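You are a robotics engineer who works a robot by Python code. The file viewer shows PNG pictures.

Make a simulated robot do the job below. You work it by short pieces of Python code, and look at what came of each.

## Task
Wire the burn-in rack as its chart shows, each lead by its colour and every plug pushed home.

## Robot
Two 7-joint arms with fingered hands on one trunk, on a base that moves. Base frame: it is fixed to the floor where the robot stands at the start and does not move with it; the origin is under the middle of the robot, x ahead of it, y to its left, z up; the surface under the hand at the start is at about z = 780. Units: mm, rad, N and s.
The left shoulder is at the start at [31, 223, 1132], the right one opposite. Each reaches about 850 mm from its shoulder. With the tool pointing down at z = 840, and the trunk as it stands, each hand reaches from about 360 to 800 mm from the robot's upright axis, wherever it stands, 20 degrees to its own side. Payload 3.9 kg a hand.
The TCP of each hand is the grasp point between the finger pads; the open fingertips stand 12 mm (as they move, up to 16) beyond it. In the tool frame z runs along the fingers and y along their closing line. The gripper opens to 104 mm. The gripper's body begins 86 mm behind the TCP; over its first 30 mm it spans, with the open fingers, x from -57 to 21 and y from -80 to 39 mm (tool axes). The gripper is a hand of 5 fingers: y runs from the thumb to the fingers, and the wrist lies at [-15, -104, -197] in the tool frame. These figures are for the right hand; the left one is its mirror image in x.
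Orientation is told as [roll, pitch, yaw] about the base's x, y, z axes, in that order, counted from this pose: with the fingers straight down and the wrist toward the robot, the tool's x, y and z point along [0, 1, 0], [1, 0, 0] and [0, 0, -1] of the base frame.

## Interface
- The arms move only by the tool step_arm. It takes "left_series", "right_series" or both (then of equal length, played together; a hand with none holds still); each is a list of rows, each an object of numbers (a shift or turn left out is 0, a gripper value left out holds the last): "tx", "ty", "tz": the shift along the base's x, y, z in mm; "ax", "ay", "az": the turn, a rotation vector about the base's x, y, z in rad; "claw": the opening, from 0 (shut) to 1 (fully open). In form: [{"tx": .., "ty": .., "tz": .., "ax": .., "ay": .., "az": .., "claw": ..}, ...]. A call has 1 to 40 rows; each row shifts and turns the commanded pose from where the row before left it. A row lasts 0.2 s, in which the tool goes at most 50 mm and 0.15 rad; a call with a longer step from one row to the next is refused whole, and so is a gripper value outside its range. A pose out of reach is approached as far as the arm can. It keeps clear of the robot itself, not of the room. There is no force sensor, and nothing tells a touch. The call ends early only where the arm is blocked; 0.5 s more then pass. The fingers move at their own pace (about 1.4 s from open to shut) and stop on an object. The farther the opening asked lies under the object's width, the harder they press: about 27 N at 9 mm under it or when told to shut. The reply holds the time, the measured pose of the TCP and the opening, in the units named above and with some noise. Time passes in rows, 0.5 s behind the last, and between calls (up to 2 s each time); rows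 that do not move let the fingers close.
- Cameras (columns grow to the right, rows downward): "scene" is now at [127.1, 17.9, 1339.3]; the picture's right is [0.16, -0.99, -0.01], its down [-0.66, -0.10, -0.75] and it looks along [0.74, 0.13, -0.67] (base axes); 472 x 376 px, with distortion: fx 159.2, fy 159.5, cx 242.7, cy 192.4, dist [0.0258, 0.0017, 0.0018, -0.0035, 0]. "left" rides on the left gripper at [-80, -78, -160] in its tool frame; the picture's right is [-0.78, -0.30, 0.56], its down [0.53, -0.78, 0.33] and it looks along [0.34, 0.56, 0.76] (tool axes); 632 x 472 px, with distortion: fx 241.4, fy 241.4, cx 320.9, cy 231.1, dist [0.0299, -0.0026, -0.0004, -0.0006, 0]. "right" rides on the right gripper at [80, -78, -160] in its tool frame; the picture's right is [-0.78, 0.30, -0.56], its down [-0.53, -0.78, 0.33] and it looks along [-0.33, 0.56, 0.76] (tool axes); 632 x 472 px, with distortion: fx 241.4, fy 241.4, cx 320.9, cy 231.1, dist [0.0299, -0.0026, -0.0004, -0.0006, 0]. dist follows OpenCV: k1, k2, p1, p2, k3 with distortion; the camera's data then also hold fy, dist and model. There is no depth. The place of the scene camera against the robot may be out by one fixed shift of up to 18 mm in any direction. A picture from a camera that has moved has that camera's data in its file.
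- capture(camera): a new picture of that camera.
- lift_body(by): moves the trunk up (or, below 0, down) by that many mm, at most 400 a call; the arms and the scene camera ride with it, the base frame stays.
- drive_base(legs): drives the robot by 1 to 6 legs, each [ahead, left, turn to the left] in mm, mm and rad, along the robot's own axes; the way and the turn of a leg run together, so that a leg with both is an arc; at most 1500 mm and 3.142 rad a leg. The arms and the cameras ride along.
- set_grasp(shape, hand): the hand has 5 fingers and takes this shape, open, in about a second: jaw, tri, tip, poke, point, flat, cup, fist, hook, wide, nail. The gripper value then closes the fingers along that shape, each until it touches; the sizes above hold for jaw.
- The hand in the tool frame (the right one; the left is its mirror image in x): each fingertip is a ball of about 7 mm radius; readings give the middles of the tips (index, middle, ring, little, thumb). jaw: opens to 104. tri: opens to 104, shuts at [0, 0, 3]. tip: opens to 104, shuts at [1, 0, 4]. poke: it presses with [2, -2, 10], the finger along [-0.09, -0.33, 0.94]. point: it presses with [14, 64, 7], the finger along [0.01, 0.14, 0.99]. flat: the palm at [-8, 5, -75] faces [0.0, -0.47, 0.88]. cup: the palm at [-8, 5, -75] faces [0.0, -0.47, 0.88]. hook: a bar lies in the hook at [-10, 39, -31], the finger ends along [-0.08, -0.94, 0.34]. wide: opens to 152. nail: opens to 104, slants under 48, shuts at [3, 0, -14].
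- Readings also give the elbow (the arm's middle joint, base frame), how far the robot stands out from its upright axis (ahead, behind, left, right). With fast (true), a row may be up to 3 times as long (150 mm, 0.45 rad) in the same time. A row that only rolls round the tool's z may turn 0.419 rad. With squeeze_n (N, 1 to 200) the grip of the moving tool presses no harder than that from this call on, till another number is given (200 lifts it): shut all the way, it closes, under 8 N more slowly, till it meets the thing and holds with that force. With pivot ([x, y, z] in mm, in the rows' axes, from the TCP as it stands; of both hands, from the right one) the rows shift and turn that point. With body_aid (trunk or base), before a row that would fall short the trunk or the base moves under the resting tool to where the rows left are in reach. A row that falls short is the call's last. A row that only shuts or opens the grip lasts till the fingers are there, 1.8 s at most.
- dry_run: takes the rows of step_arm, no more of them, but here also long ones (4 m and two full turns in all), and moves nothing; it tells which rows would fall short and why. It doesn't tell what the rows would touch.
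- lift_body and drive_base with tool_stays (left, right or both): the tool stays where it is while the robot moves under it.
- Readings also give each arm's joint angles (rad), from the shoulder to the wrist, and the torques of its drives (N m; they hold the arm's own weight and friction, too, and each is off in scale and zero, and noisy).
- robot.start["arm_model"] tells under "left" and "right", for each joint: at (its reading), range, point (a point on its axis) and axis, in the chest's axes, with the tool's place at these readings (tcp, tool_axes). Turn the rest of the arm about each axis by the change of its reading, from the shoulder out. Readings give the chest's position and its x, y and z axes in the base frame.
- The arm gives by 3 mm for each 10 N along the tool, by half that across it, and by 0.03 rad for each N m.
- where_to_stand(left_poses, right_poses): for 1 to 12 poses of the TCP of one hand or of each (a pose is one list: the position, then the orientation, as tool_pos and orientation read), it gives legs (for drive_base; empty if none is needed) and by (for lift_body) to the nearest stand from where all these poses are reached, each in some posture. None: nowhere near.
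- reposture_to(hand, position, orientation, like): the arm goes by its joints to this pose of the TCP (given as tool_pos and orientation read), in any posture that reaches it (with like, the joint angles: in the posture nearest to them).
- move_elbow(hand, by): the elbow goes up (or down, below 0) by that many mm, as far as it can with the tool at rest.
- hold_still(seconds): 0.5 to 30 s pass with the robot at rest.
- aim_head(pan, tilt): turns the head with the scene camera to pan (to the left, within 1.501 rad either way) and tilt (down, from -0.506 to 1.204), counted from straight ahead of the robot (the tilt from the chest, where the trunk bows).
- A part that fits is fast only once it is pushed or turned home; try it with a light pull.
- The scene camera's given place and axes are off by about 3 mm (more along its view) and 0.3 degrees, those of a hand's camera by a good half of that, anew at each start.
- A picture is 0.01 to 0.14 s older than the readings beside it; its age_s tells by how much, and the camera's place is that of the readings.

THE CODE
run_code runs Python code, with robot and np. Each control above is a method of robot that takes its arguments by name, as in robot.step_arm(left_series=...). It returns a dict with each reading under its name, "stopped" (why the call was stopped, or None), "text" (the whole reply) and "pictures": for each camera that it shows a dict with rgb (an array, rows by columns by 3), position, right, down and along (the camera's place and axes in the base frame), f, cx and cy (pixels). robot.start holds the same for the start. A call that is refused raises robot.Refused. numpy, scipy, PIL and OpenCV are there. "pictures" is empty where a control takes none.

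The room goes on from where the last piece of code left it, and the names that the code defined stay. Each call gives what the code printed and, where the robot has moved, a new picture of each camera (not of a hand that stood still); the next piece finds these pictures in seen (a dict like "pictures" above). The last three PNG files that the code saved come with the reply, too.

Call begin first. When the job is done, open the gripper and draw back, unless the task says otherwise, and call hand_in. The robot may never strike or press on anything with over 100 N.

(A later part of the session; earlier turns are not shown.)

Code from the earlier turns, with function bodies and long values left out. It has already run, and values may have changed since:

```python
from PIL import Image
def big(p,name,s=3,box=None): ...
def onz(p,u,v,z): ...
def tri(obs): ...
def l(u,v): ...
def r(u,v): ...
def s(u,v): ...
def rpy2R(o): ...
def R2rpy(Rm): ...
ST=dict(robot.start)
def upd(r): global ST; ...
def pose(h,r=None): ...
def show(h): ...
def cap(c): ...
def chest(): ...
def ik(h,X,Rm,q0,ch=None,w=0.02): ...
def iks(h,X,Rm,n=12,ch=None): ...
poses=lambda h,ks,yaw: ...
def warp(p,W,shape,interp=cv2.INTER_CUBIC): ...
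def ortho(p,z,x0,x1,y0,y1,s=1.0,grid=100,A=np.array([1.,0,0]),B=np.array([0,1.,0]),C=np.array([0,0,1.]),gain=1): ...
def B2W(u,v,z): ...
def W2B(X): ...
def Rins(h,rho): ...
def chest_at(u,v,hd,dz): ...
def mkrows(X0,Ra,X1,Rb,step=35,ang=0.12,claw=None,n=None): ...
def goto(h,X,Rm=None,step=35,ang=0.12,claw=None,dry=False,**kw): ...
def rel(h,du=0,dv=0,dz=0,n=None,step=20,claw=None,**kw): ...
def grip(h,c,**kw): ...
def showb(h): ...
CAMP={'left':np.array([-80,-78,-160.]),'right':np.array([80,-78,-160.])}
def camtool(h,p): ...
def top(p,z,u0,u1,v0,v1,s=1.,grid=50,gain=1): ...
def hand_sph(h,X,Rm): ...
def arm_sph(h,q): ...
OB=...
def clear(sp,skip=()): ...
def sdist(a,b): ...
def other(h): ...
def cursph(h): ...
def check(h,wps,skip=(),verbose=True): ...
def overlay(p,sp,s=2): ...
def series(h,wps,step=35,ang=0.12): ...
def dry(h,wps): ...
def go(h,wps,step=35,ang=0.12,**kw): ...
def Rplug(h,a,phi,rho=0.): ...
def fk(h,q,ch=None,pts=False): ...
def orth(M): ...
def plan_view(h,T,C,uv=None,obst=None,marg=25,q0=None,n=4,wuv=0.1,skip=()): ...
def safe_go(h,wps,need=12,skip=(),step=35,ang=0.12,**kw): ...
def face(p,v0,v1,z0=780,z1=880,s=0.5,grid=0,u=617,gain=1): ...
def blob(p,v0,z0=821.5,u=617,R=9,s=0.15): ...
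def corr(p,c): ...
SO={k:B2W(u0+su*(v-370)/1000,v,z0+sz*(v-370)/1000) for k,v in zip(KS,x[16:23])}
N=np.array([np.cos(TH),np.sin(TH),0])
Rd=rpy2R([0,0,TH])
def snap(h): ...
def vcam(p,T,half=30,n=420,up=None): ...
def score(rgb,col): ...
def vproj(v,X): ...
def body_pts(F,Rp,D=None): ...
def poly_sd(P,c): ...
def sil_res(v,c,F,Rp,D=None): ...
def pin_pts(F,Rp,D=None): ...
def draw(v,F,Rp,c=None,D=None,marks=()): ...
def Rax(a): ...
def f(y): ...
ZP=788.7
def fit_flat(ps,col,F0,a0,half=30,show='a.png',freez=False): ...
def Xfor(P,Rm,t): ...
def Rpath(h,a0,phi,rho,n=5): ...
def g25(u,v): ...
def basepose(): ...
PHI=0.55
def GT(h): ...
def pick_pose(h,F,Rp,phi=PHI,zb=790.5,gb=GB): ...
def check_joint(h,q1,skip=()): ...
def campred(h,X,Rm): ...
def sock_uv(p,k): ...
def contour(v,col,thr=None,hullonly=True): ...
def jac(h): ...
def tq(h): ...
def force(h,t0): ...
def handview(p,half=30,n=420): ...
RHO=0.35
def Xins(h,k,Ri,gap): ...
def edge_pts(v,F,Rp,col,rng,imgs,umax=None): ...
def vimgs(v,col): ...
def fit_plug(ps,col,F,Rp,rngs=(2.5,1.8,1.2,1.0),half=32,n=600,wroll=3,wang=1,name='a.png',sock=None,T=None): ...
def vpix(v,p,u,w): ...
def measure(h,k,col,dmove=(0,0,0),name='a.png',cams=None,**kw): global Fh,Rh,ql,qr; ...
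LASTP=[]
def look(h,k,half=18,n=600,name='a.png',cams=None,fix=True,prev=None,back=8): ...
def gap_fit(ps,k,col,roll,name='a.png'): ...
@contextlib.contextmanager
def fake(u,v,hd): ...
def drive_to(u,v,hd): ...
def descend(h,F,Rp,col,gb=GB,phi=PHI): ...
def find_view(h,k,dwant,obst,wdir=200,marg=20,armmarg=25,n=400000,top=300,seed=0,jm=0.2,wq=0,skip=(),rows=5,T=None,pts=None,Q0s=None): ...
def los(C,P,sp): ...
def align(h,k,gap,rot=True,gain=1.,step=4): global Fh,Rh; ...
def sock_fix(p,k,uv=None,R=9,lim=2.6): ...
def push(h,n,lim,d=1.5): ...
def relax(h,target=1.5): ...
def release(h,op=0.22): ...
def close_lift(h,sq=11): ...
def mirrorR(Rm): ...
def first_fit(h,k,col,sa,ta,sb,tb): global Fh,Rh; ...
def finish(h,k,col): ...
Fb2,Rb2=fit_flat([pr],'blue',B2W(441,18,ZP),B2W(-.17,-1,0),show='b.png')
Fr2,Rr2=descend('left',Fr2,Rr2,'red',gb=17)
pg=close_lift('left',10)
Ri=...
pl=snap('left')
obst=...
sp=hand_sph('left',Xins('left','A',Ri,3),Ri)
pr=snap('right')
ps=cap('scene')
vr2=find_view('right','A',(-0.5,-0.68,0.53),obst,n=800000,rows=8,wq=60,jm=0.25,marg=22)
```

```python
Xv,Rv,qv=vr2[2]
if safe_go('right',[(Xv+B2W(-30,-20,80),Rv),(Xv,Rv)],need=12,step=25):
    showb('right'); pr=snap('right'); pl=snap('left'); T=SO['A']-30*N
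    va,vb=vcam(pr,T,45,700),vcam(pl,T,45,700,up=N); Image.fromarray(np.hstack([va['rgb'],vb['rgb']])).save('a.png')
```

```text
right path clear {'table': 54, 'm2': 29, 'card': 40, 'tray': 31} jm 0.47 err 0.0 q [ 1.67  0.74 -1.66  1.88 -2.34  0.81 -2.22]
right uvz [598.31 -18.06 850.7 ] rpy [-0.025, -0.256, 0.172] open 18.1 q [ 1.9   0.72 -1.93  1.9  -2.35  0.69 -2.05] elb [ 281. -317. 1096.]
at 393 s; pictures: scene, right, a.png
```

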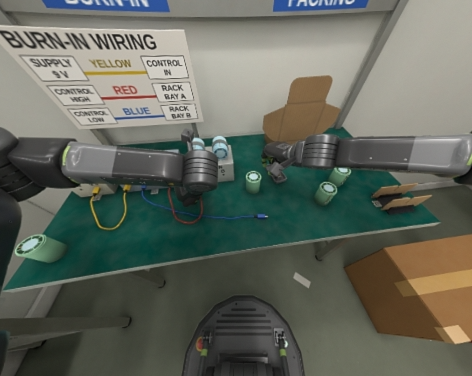

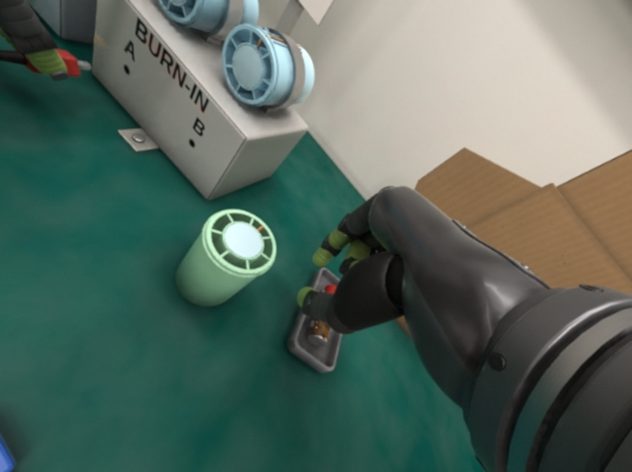

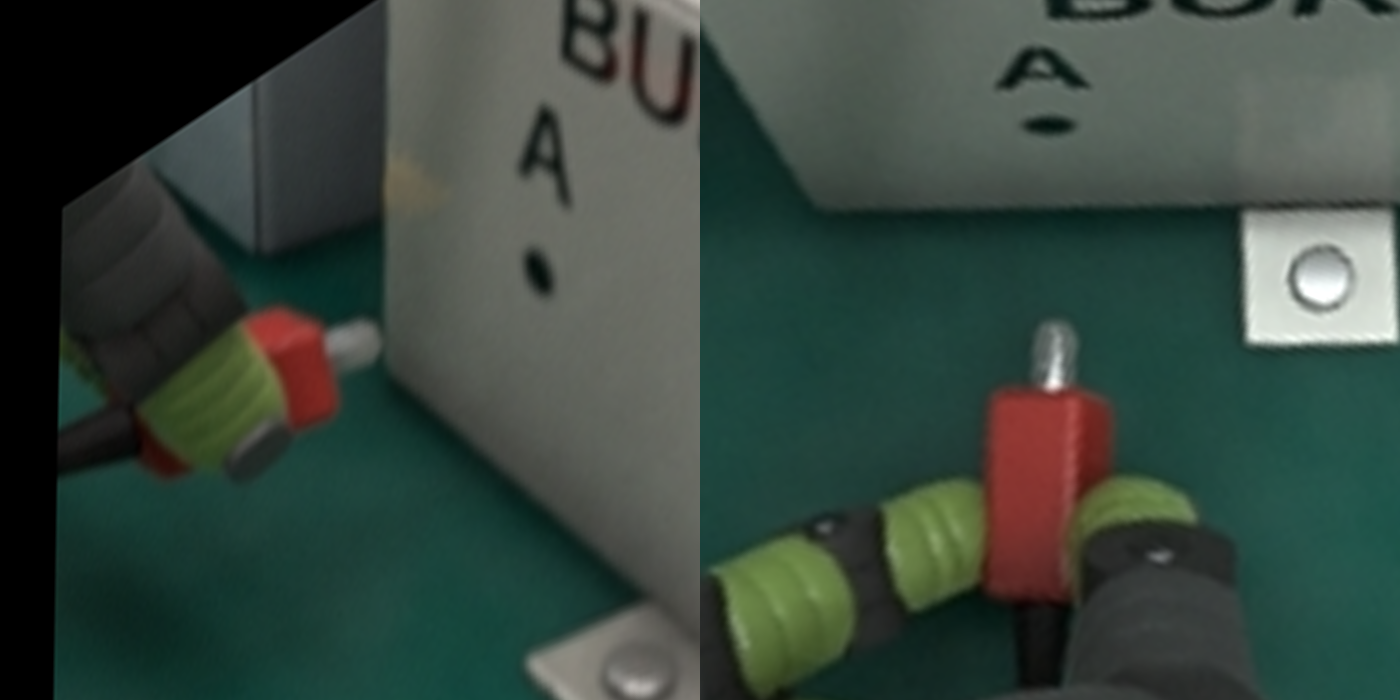

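```python
first_fit('left','A','red',(539,274),(376,335),(348,125),(356,322))
```

```text
[-26.97  -1.06   0.56] [0.02 0.02]
tip-socket u,v,z [-27.08  -0.86   0.14] front [-36.58  -0.62   0.07] yaw,pitch,roll deg [ -1.4   0.4 -18.1] n [[31, 30], [50, 38]] fix [1.1, 0.5]
at 393 s; pictures: a.png
```

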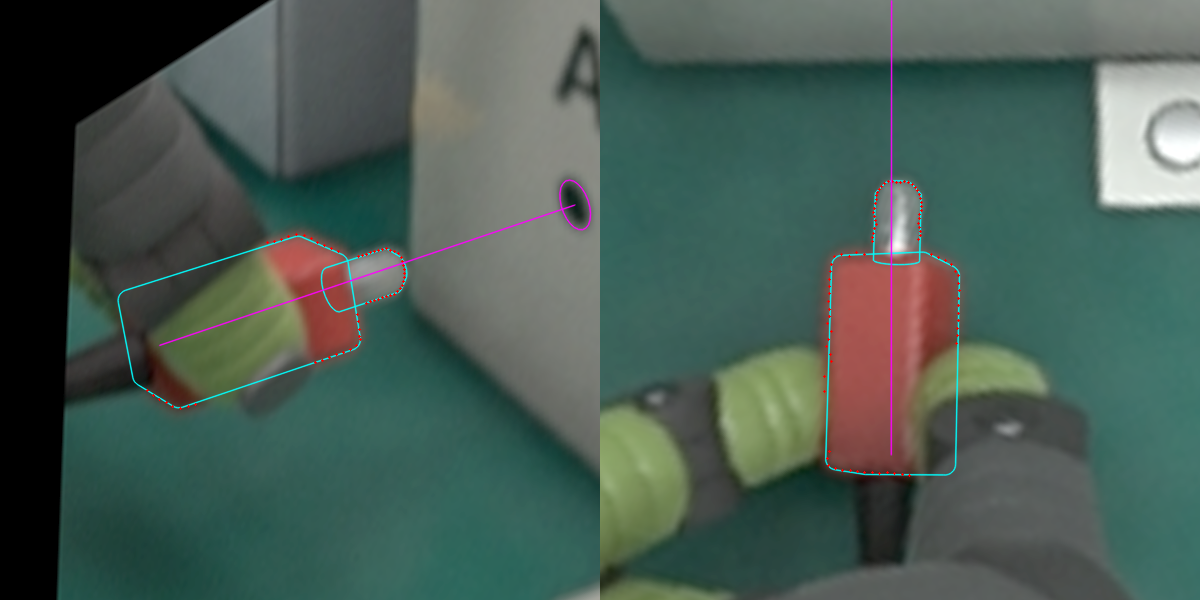

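```python
X,Rm=pose('left'); check('left',[(X+40*N,Rm)])
align('left','A',10)
e=measure('left','A','red',wang=1,rngs=(1.5,1.0,0.9,0.8),name='c.png')
if np.abs(e[1:]).max()<2:
    align('left','A',3,rot=False,step=3)
    e=measure('left','A','red',wang=2,rngs=(1.2,0.9,0.8))
    look('left','A',name='b.png');
```

```text
left path clear {'table': 28, 'control': 32, 'rack': 8, 'fans': 37, 'rplug1': 39} jm 0.46 err 0.0 q [ 1.96  0.52 -2.    1.9  -1.95  1.54  0.26]
moved [17.07  0.21  0.05] turn [0.  0.4 1.4]
tip-socket u,v,z [-10.11  -0.54  -0.02] front [-19.61  -0.68  -0.01] yaw,pitch,roll deg [  0.9  -0.1 -16.8] n [[30, 27], [47, 38]] fix [2.0, 1.2]
moved [7.11 0.54 0.02] turn [0. 0. 0.]
tip-socket u,v,z [-2.45  1.07  0.14] front [-11.95   0.78   0.06] yaw,pitch,roll deg [  1.7   0.5 -24. ] n [[28, 19], [44, 28]] fix [2.0, 0.4]
at 396 s; pictures: scene, left, c.png, a.png, b.png
```

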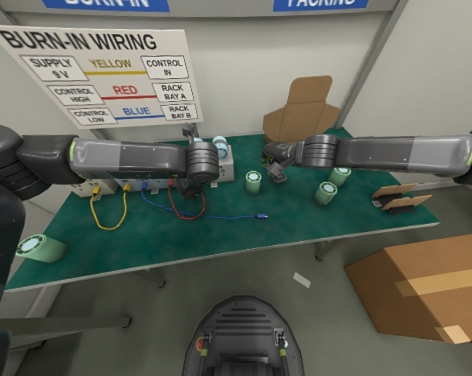

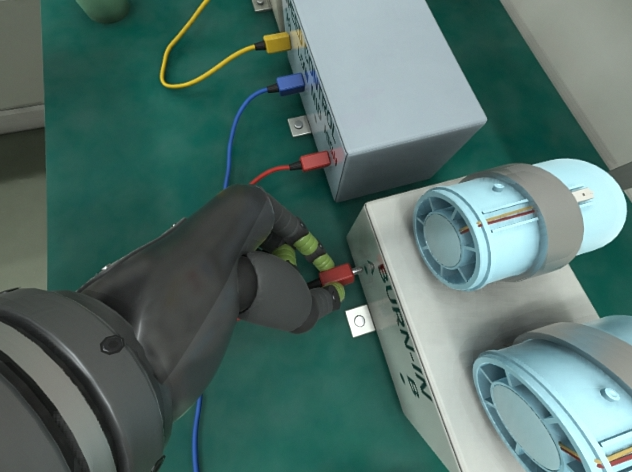

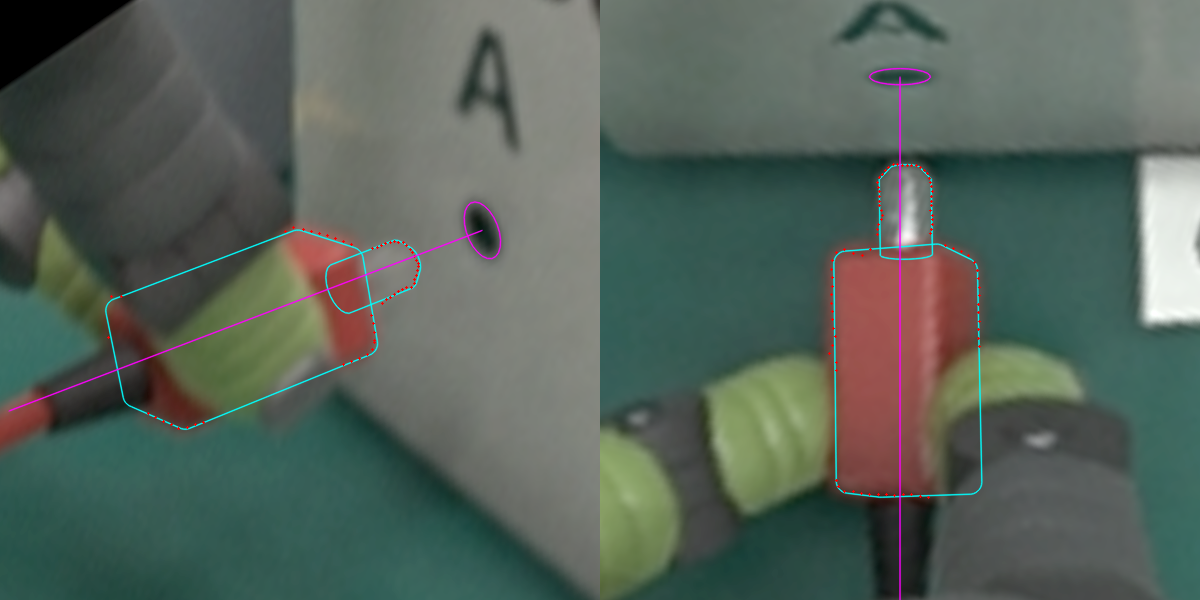

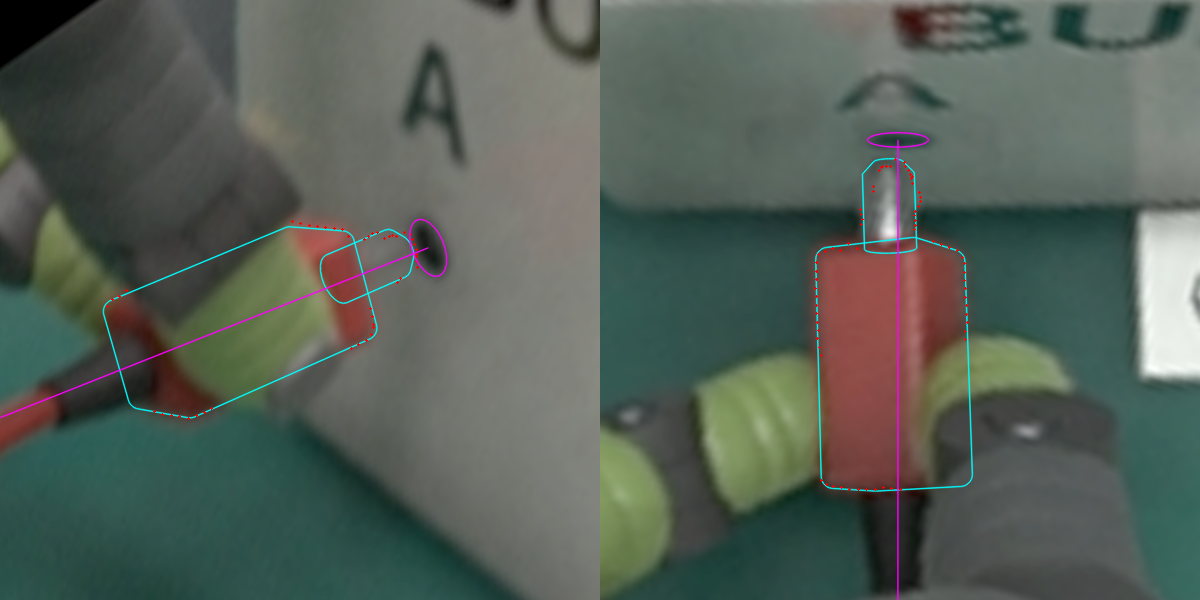

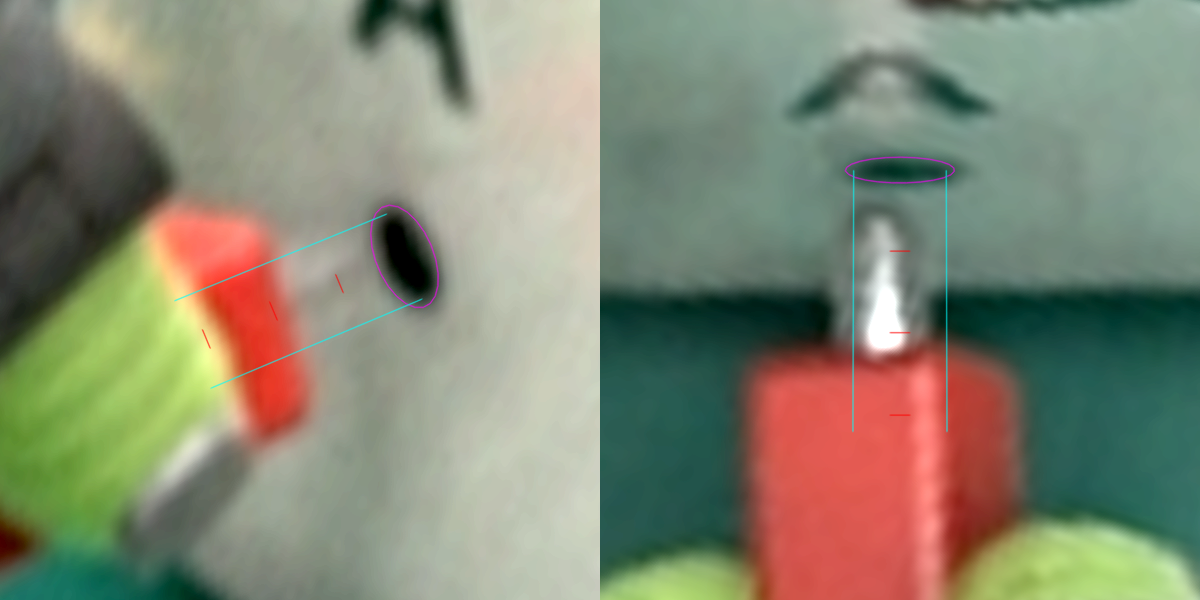

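```python
PREV=list(LASTP); t0=tq('left'); X0=pose('left')[0]
rel('left',0.6,-0.9,-0.1,n=1); a=look('left','A',half=24,n=500,back=12,name=None)
push('left',5,6)
b=look('left','A',half=24,n=500,prev=PREV,fix=False,back=12,name=None); Image.fromarray(np.vstack([a,b])).save('a.png')
```

```text
[ 2.37 -0.1  -2.  ] [ 0.67 -0.68 -0.62] 11.5 [-1.0, 11.0, 3.6] [0.0, -12.9, 3.2]
[ 2.11 -0.77 -0.3 ] [ 0.87  0.94 -0.01] 11.6 [-1.0, 11.0, 3.6] [0.0, -12.9, 3.2]
[ 4.23 -1.13 -1.3 ] [ 2.26 -0.81 -0.28] 11.6 [-1.0, 11.0, 3.6] [-0.2, -12.8, 2.1]
[ 5.95 -1.48 -2.5 ] [ 3.13 -0.42  0.02] 10.6 [-1.0, 11.0, 3.6] [1.3, -11.8, 2.0]
[ 6.44 -1.88 -2.5 ] [ 4.3  -1.04 -0.06] 9.4 [-1.0, 11.0, 3.6] [0.0, -12.1, 3.3]
at 399 s; pictures: scene, left, a.png
```

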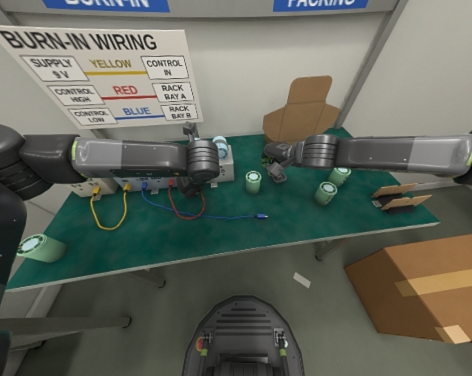

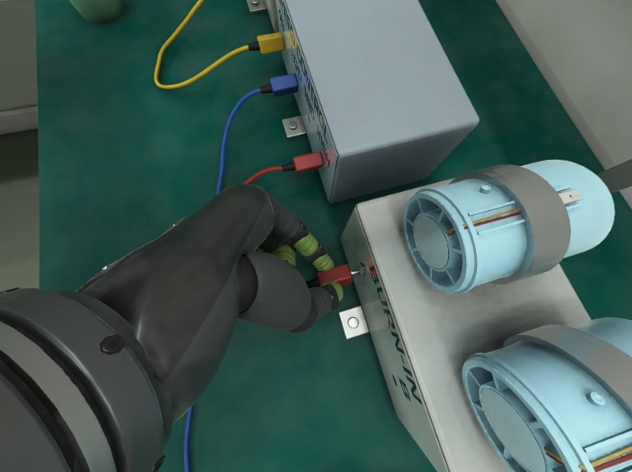

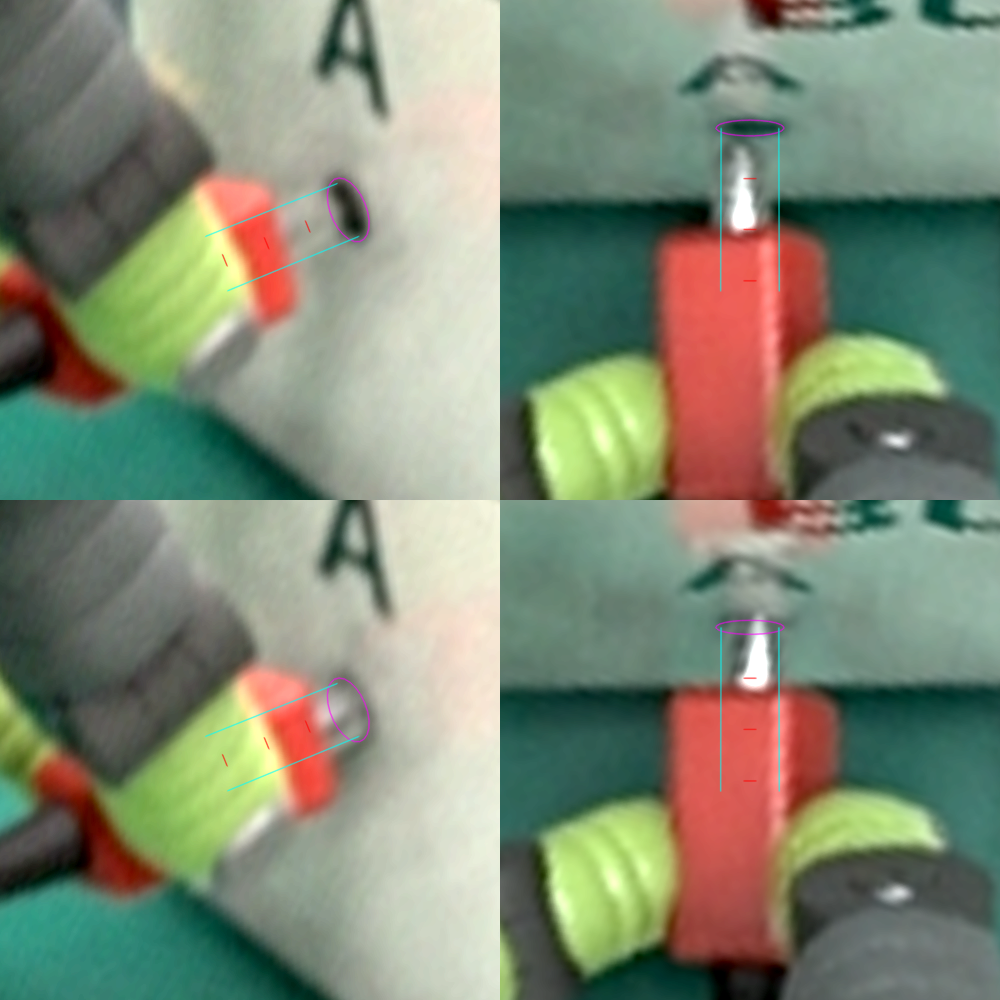

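```python
push('left',2,7)
upd(robot.step_arm(left_series=[{'claw':0.0},{},{}],squeeze_n=14)); print(force('left',t0),ST['left_opening'],ST['left_fingertips'][0],ST['left_fingertips'][4])
ims=[]
for j in range(3):
    done=push('left',3,15); ims.append(look('left','A',half=24,n=500,prev=PREV,fix=False,back=14,name=None))
    if done: break
Image.fromarray(np.vstack(ims)).save('a.png')
```

```text
[ 6.13 -0.93 -1.1 ] [5.47 0.39 0.38] 9.4 [-1.0, 11.0, 3.6] [0.9, -12.2, 3.3]
[ 8.1  -0.09 -1.8 ] [ 7.01 -0.96 -0.34] 9.4 [-1.0, 11.0, 3.6] [0.9, -12.2, 3.3]
[ 6.29 -0.63  0.21] 9.8 [-1.0, 11.0, 3.6] [0.9, -11.0, 1.7]
[ 8.71 -0.06 -2.3 ] [ 8.87 -0.75  0.02] 9.8 [-1.0, 11.0, 3.6] [0.9, -11.0, 1.7]
[ 9.95 -1.53 -0.6 ] [11.05 -1.79 -0.7 ] 9.6 [-1.0, 11.0, 3.6] [0.9, -11.0, 1.7]
[10.48 -1.62 -0.5 ] [12.1   0.43  0.25] 9.5 [-1.0, 11.0, 3.6] [0.9, -11.0, 1.7]
[13.77 -0.3  -0.9 ] [7.89 0.66 1.25] 9.3 [-1.4, 10.6, 3.7] [1.1, -12.9, 2.0]
[14.16 -0.21 -0.4 ] [11.51 -0.61 -0.22] 9.3 [-1.4, 10.6, 3.7] [1.1, -12.9, 2.0]
[15.16 -1.02 -1.  ] [14.68 -1.09 -2.76] 9.4 [-1.4, 10.6, 3.7] [1.1, -12.9, 2.0]
[15.29 -0.69  0.  ] [14.63  1.63 -1.58] 9.4 [-1.4, 10.6, 3.7] [1.1, -12.9, 2.0]
[18.18  0.14 -0.2 ] [14.89  0.2  -2.26] 10.2 [-1.4, 10.6, 3.7] [3.3, -11.7, 2.6]
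[18.2  -0.88  1.7 ] [15.07  1.13 -1.53] 9.9 [-1.4, 10.6, 3.7] [4.1, -10.9, 1.8]
at 406 s; pictures: scene, left, a.png
```

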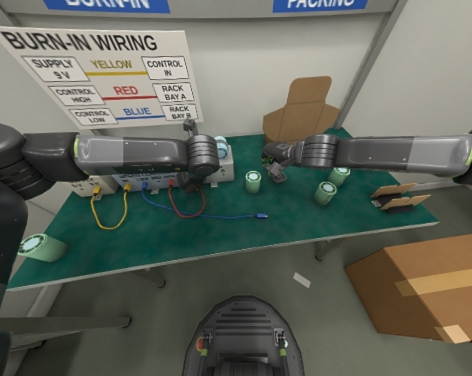

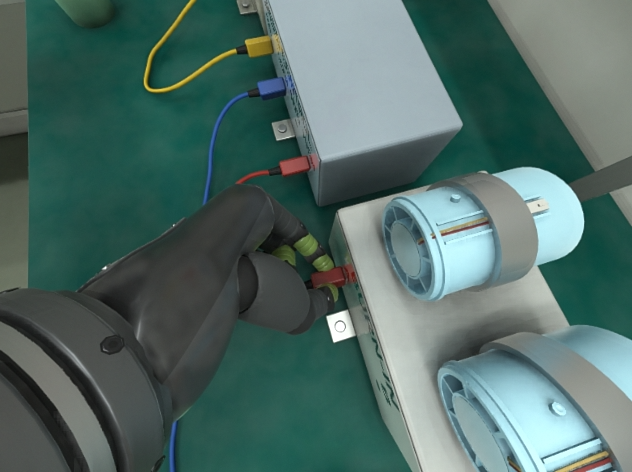

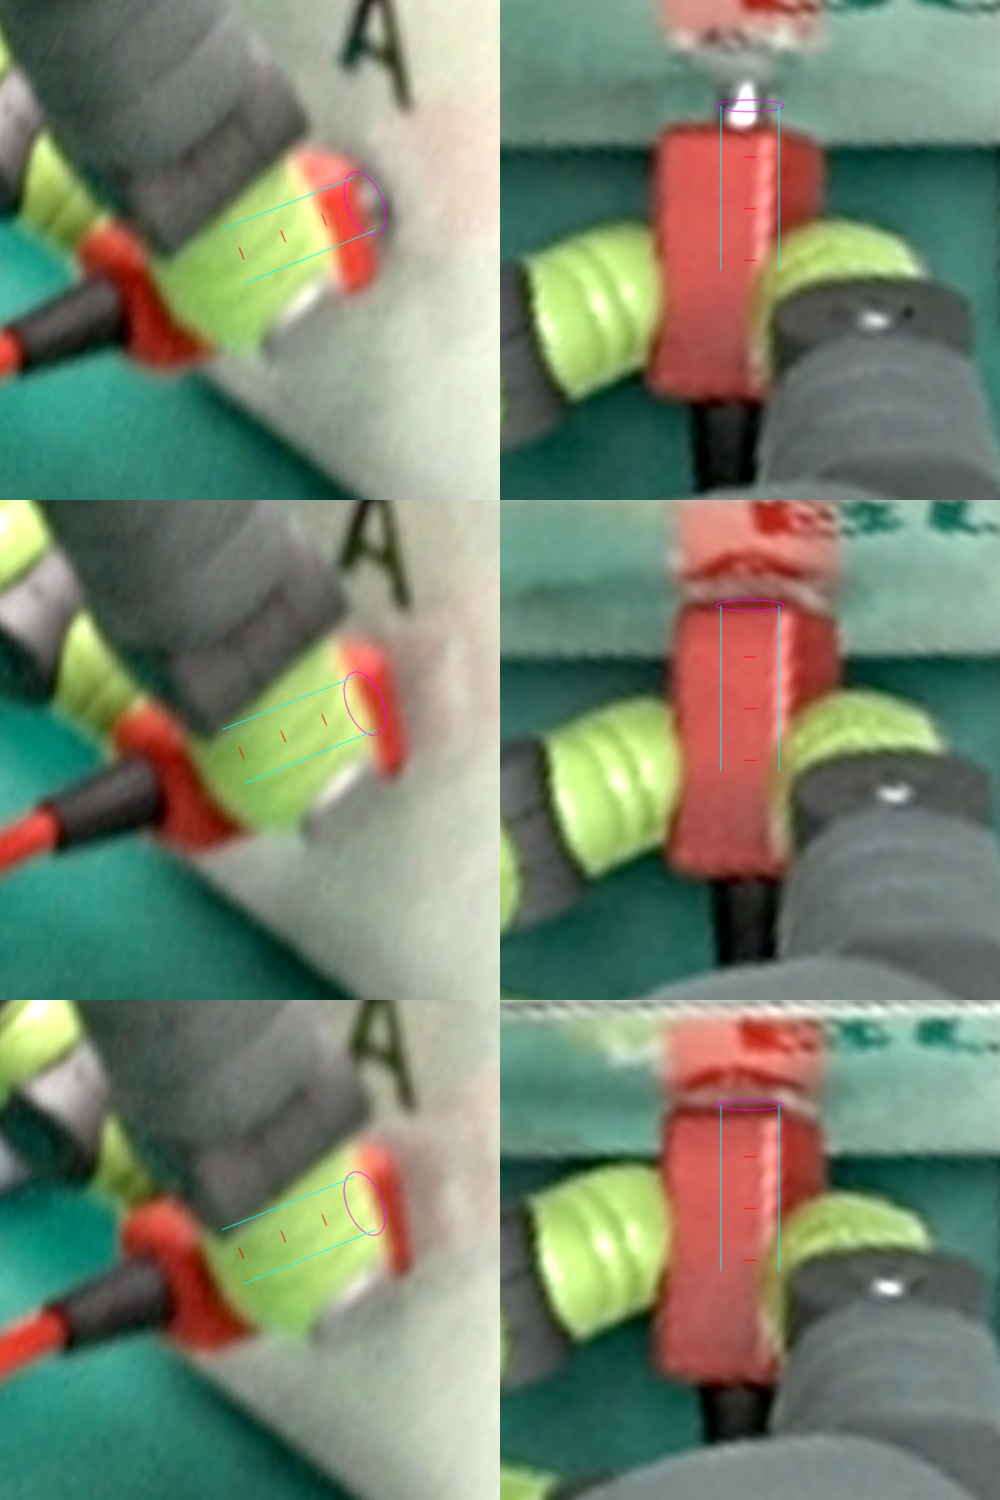

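```python
finish('left','A','red')
```

```text
relaxed [14.43 -0.97  0.5 ] [ 1.09  0.73 -1.55]
pull [15.   -0.75 -0.7 ] [-2.53  3.23  1.  ]
again [16.99 -0.52  0.1 ] [13.45  1.23 -4.02]
relaxed [15.76 -0.48 -0.4 ] [2.35 2.85 0.14]
left uvz [583.   233.69 857.8 ] rpy [-0.542, 0.345, 1.383] open 23.4 q [ 1.84  0.59 -1.76  1.97 -1.97  1.77  0.23] elb [ 433.  485. 1090.]
A gap 0.1 roll -19.2 grow 0.13
at 415 s; pictures: scene, left, a.png, b.png
```

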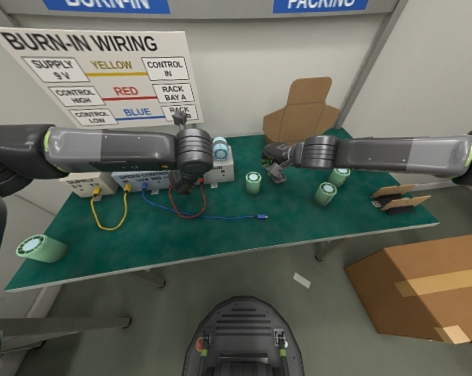

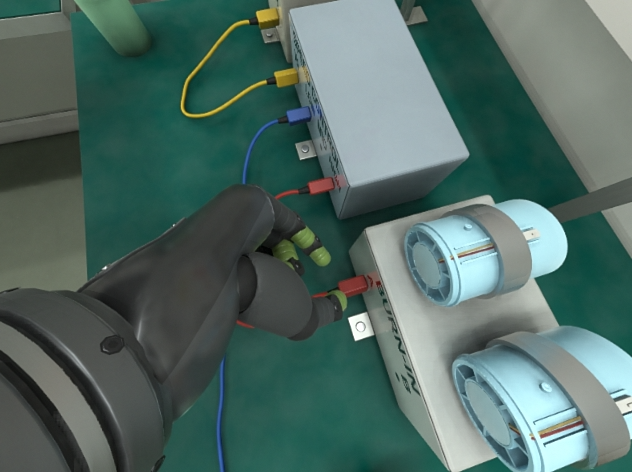

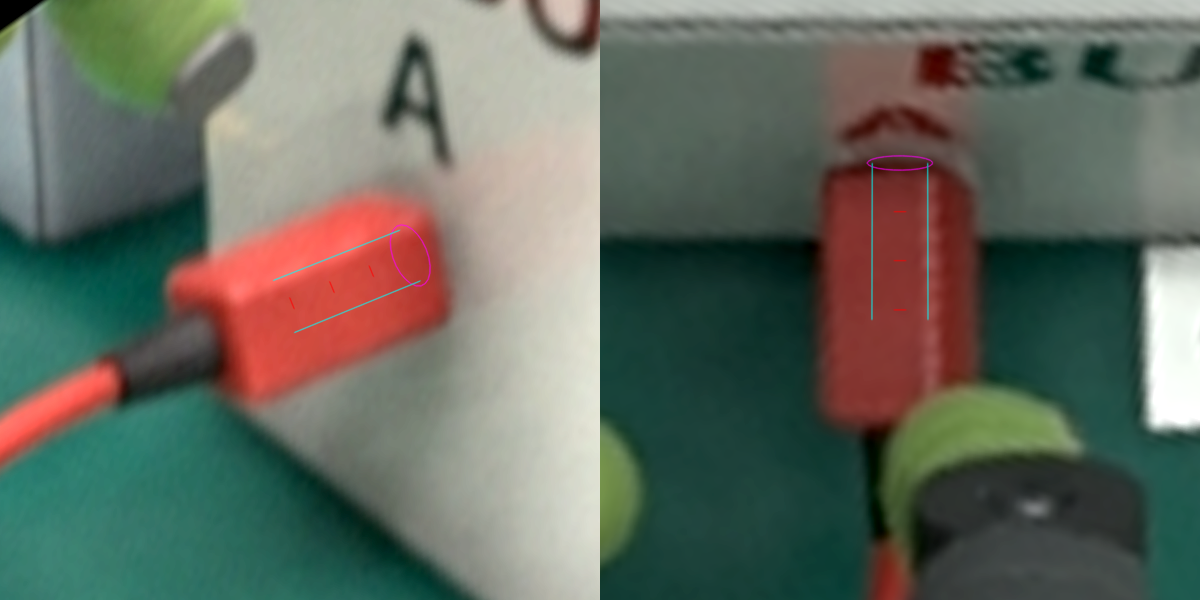

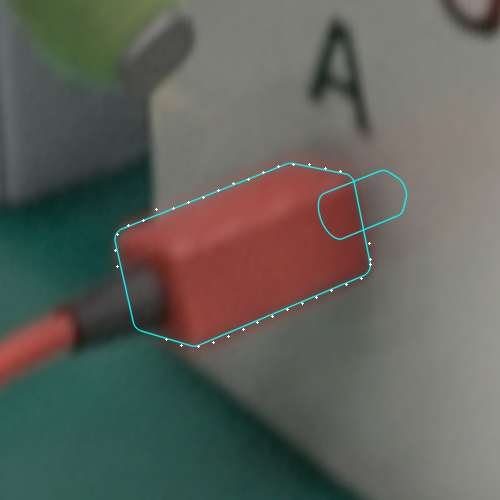

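```python
OB['rplug2']=([560,212,805],[622,230,830])
X,Rm=pose('right'); safe_go('right',[(X+B2W(-30,-20,80),Rm),(B2W(520,-210,950),Rd)])
X,Rm=pose('left'); grip('left',0.18,squeeze_n=10)
Fb2=B2W(442.5,22,ZP); Xp,Rp_=pick_pose('left',Fb2,Rb2)
safe_go('left',[(X+B2W(-50,0,40),Rm),(B2W(470,130,900),Rp_)])
pl=snap('left'); Image.fromarray(top(pl,787,380,640,-20,460,0.4,20)).save('b.png')
Fb2,Rb2=fit_flat([pl],'blue',Fb2,Rb2[:,0])
```

```text
right path clear {'m2': 37, 'card': 51, 'tray': 57} jm 0.5 err 0.0 q [ 1.89  1.14 -1.49  1.93 -1.82  1.25 -2.46]
left path clear {'rack': 51, 'rplug2': 35} jm 0.08 err 0.0 q [ 1.56  0.88 -1.39  2.37 -2.25  1.15 -1.4 ]
blue front [443.34  22.03 788.7 ] dir deg -99.6 med res 0.22
at 423 s; pictures: scene, right, left, b.png, a.png
```

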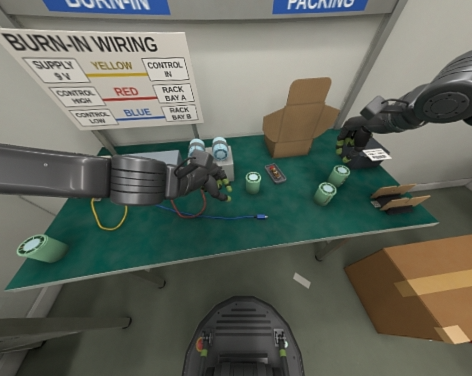

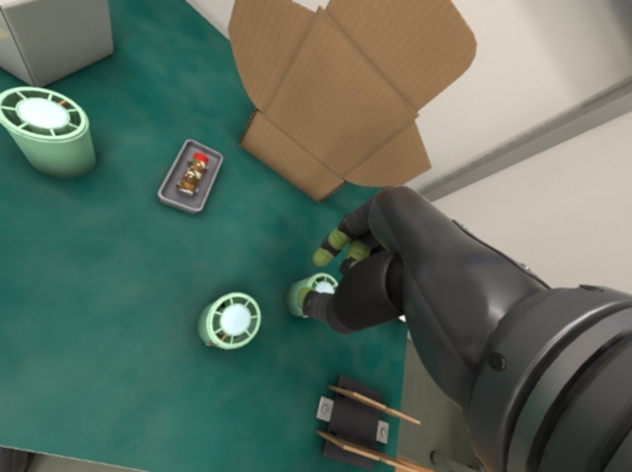

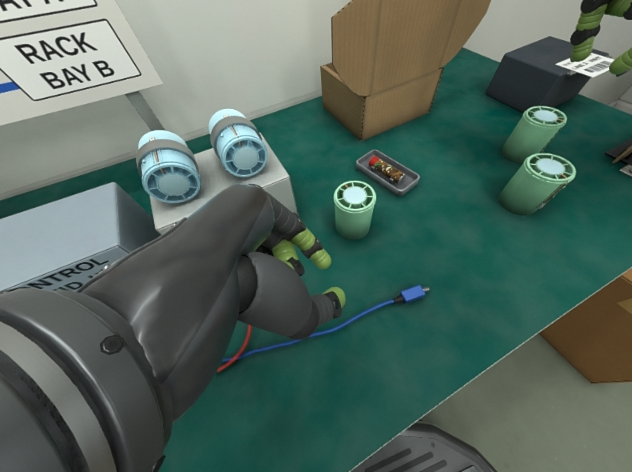

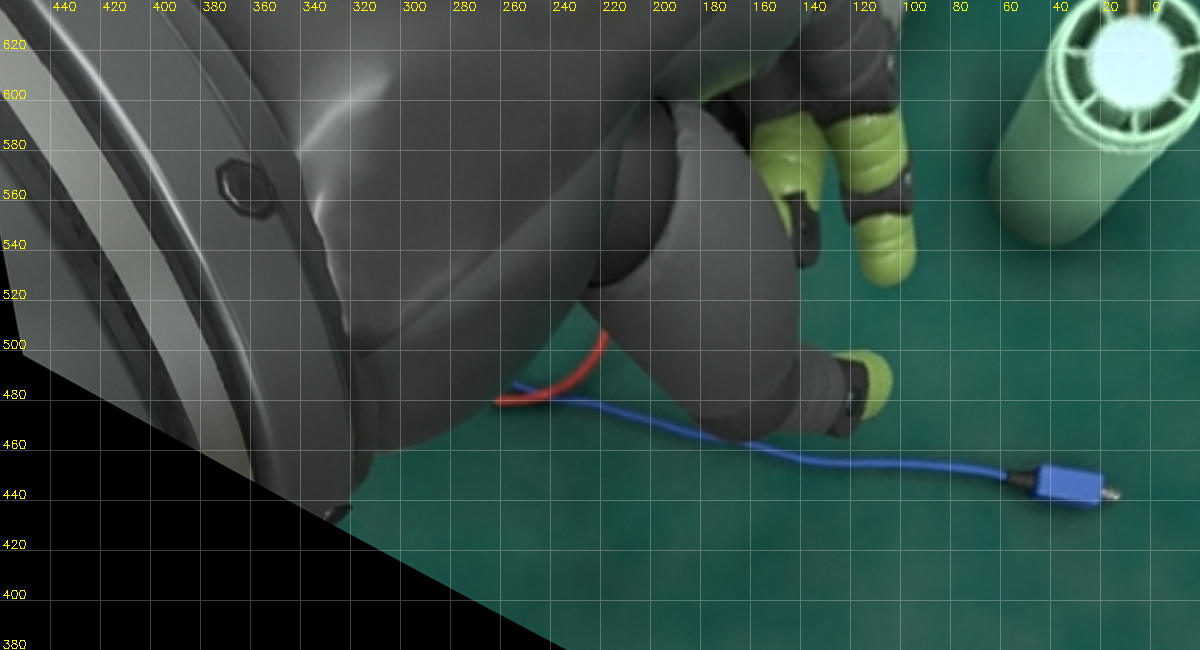

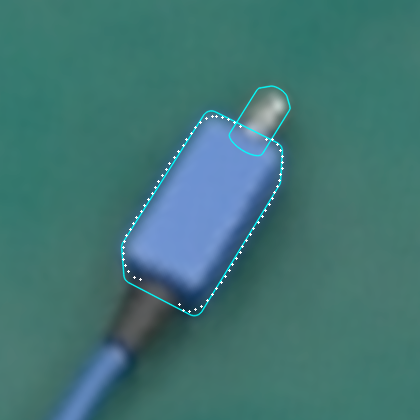

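```python
Xp,Rp_=pick_pose('left',Fb2,Rb2)
if safe_go('left',[(Xp+[0,0,60],Rp_),(Xp+[0,0,16],Rp_)],need=8):
    showb('left'); pl=snap('left'); Fb2,Rb2=fit_flat([pl],'blue',Fb2,Rb2[:,0],show='b.png')
    Fb2,Rb2=descend('left',Fb2,Rb2,'blue',gb=17)
```

```text
left path clear {'table': 17, 'm2': 41} jm 0.16 err 0.0 q [ 1.42  0.54 -1.6   2.23 -2.65  1.22 -1.14]
left uvz [446.67  39.32 808.  ] rpy [-0.549, -0.001, -0.384] open 21.0 q [ 1.79  0.46 -1.99  2.23 -2.65  1.04 -0.79] elb [ 446.  446. 1074.]
blue front [443.37  21.25 788.7 ] dir deg -99.3 med res 0.12
0 [1.04 0.65 3.36] [-0.39  1.34  0.84]
1 [0.64 1.07 0.66] [-0.04  1.26  0.32]
2 [ 1.96  1.56 -1.04] [-0.01  1.18  0.43]
3 [ 0.22  0.16 -0.04] [-1.01  3.04  1.85]
4 [ 0.21  0.67 -0.14] [-1.04  1.26 -0.78]
5 [ 0.02  0.63 -0.24] [ 0.1  -2.77 -5.27]
blue front [443.36  20.93 788.7 ] dir deg -101.1 med res 0.12
grip point in plug frame [-17.72  -0.67   1.66]
at 430 s; pictures: scene, left, b.png, a.png
```

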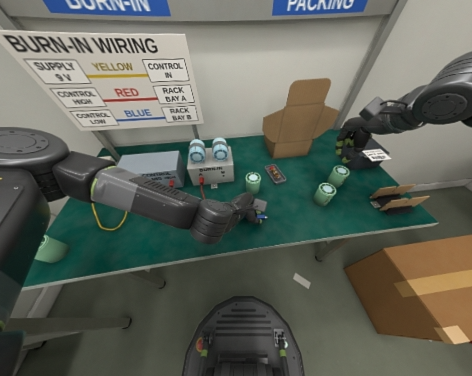

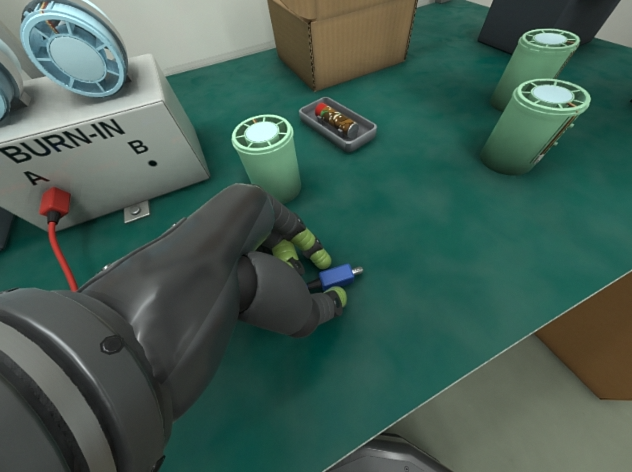

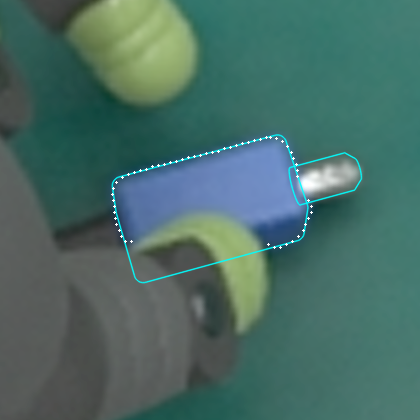

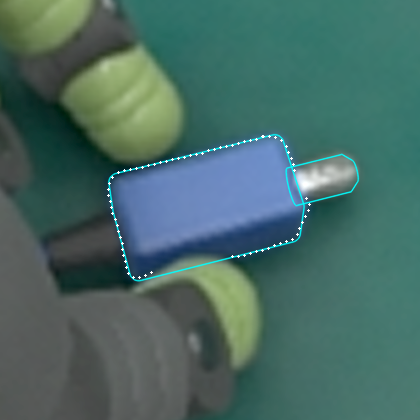

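```python
rel('left',du=0.3,dz=0.7,n=1)
pg=close_lift('left',10)
if 4<ST['left_opening']<13:
    Ri=Rplug('left',N,PHI,RHO); Rs=Rpath('left',Rb2[:,0],PHI,RHO,4)
    wps=[(pose('left')[0]+[0,0,18],pose('left')[1]),(B2W(465,80,828),Rs[1]),(B2W(495,120,828),Rs[2]),(B2W(530,140,826),Ri),(Xins('left','B',Ri,28),Ri)]
    safe_go('left',wps,need=8,step=12,ang=0.07); showb('left')
pl=snap('left'); Image.fromarray(np.hstack([handview(p)['rgb'] for p in pg+[pl]])).save('b.png')
obst=np.vstack([arm_sph('left',ik('left',Xins('left','B',Ri,g),Ri,ST['left_joint angles'])[0]) for g in (0,-10)]+[cursph('left')])
vr3=find_view('right','B',(-0.46,-0.7,0.53),obst,n=800000,rows=8,wq=60,jm=0.25,marg=22)
sp=hand_sph('left',Xins('left','B',Ri,3),Ri)
for X,Rm,q in vr3: print([round(los(X+Rm@CAMP['right'],SO['B']-g*N,sp)) for g in (0,5,10)])
```

```text
9.8 [-1.3, 10.4, 4.0] [0.0, -12.8, 2.7]
left path clear {'table': 25, 'rack': 46, 'm2': 40, 'rplug2': 19} jm 0.21 err 0.0 q [ 1.98  0.25 -2.03  1.83 -1.82  1.54  0.44]
left uvz [565.26 142.49 819.7 ] rpy [-0.554, 0.352, 1.354] open 10.5 q [ 1.84  0.3  -1.87  1.83 -1.93  1.68  0.4 ] elb [ 452.  390. 1093.]
0 right cam [462. -19. 996.] dir [-0.51 -0.58  0.63] D 278 uv 102 64 tcp [534. -77. 824.] rpy [ 0.13  0.04 -0.21] q [ 1.64  0.88 -1.6   1.98 -2.13  1.08 -2.02] elb [ 245. -352. 1042.]
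1 right cam [451. -46. 978.] dir [-0.53 -0.65  0.55] D 290 uv 108 50 tcp [574. -98. 835.] rpy [-0.01 -0.18  0.05] q [ 1.64  0.92 -1.63  1.93 -2.26  0.84 -2.29] elb [ 232. -361. 1042.]
2 right cam [ 461.  -53. 1001.] dir [-0.48 -0.64  0.6 ] D 303 uv 103 61 tcp [ 550. -101.  835.] rpy [ 0.12 -0.02 -0.07] q [ 1.65  0.94 -1.59  1.91 -2.04  0.94 -2.28] elb [ 229. -363. 1045.]
3 right cam [444. -48. 988.] dir [-0.54 -0.63  0.56] D 300 uv 107 50 tcp [ 548. -101.  831.] rpy [ 0.07 -0.1  -0.05] q [ 1.62  0.96 -1.59  1.98 -2.2   0.93 -2.21] elb [ 221. -367. 1038.]
4 right cam [ 484.  -17. 1002.] dir [-0.45 -0.58  0.68] D 270 uv 100 99 tcp [584. -71. 843.] rpy [ 0.07 -0.07 -0.06] q [ 1.71  0.8  -1.65  1.84 -2.12  0.95 -2.21] elb [ 265. -338. 1056.]
5 right cam [453. -28. 995.] dir [-0.53 -0.59  0.61] D 287 uv 85 83 tcp [517. -77. 817.] rpy [ 0.23  0.05 -0.33] q [ 1.56  0.93 -1.54  2.05 -2.19  1.09 -1.85] elb [ 228. -362. 1026.]
6 right cam [472. -17. 987.] dir [-0.5  -0.59  0.63] D 266 uv 96 149 tcp [600. -57. 845.] rpy [ 0.14 -0.27 -0.08] q [ 1.53  0.84 -1.51  1.9  -2.41  0.83 -2.06] elb [ 251. -345. 1016.]
7 right cam [475. -76. 997.] dir [-0.42 -0.7   0.57] D 310 uv 89 99 tcp [ 567. -102.  827.] rpy [ 0.26 -0.06 -0.09] q [ 1.59  0.96 -1.56  1.84 -1.97  0.79 -2.32] elb [ 222. -366. 1033.]
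[6, 2, -1]
[6, 3, 0]
[8, 5, 1]
[6, 2, -1]
[9, 5, 2]
[5, 2, -2]
[7, 3, 0]
[12, 8, 4]
at 441 s; pictures: scene, left, b.png
```

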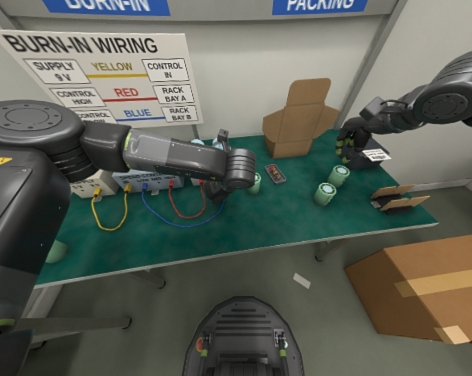

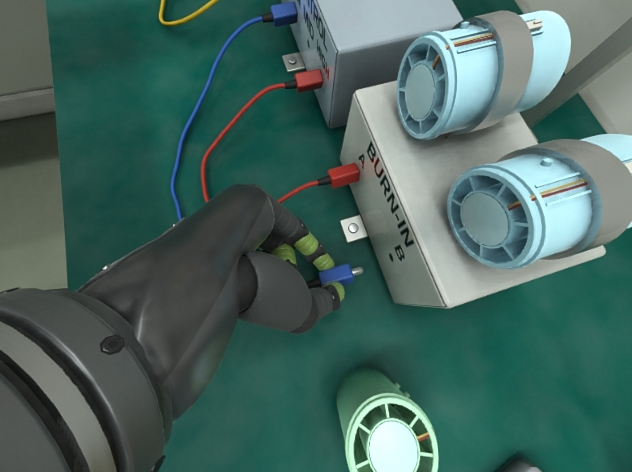

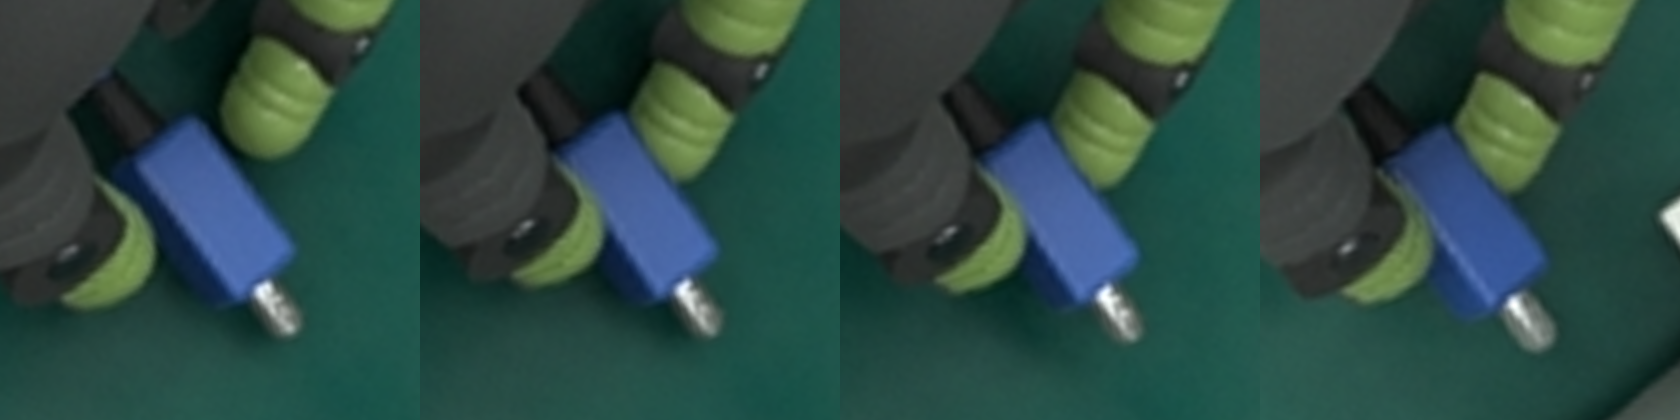

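```python
Xv,Rv,qv=vr3[2]
if safe_go('right',[(Xv+B2W(0,-10,90),Rv),(Xv,Rv)],need=12,step=25):
    showb('right'); pr=snap('right'); pl=snap('left'); T=SO['B']-30*N
    va,vb=vcam(pr,T,45,700),vcam(pl,T,45,700,up=N); Image.fromarray(np.hstack([va['rgb'],vb['rgb']])).save('a.png')
```

```text
right path clear {'table': 41, 'm3': 40, 'tray': 29} jm 0.57 err 0.0 q [ 1.65  0.94 -1.59  1.91 -2.04  0.94 -2.28]
right uvz [ 548.74 -100.69  834.1 ] rpy [0.124, -0.02, -0.075] open 18.1 q [ 1.98  0.9  -2.01  1.92 -1.99  0.75 -2.15] elb [ 232. -352. 1110.]
at 443 s; pictures: scene, right, a.png
```

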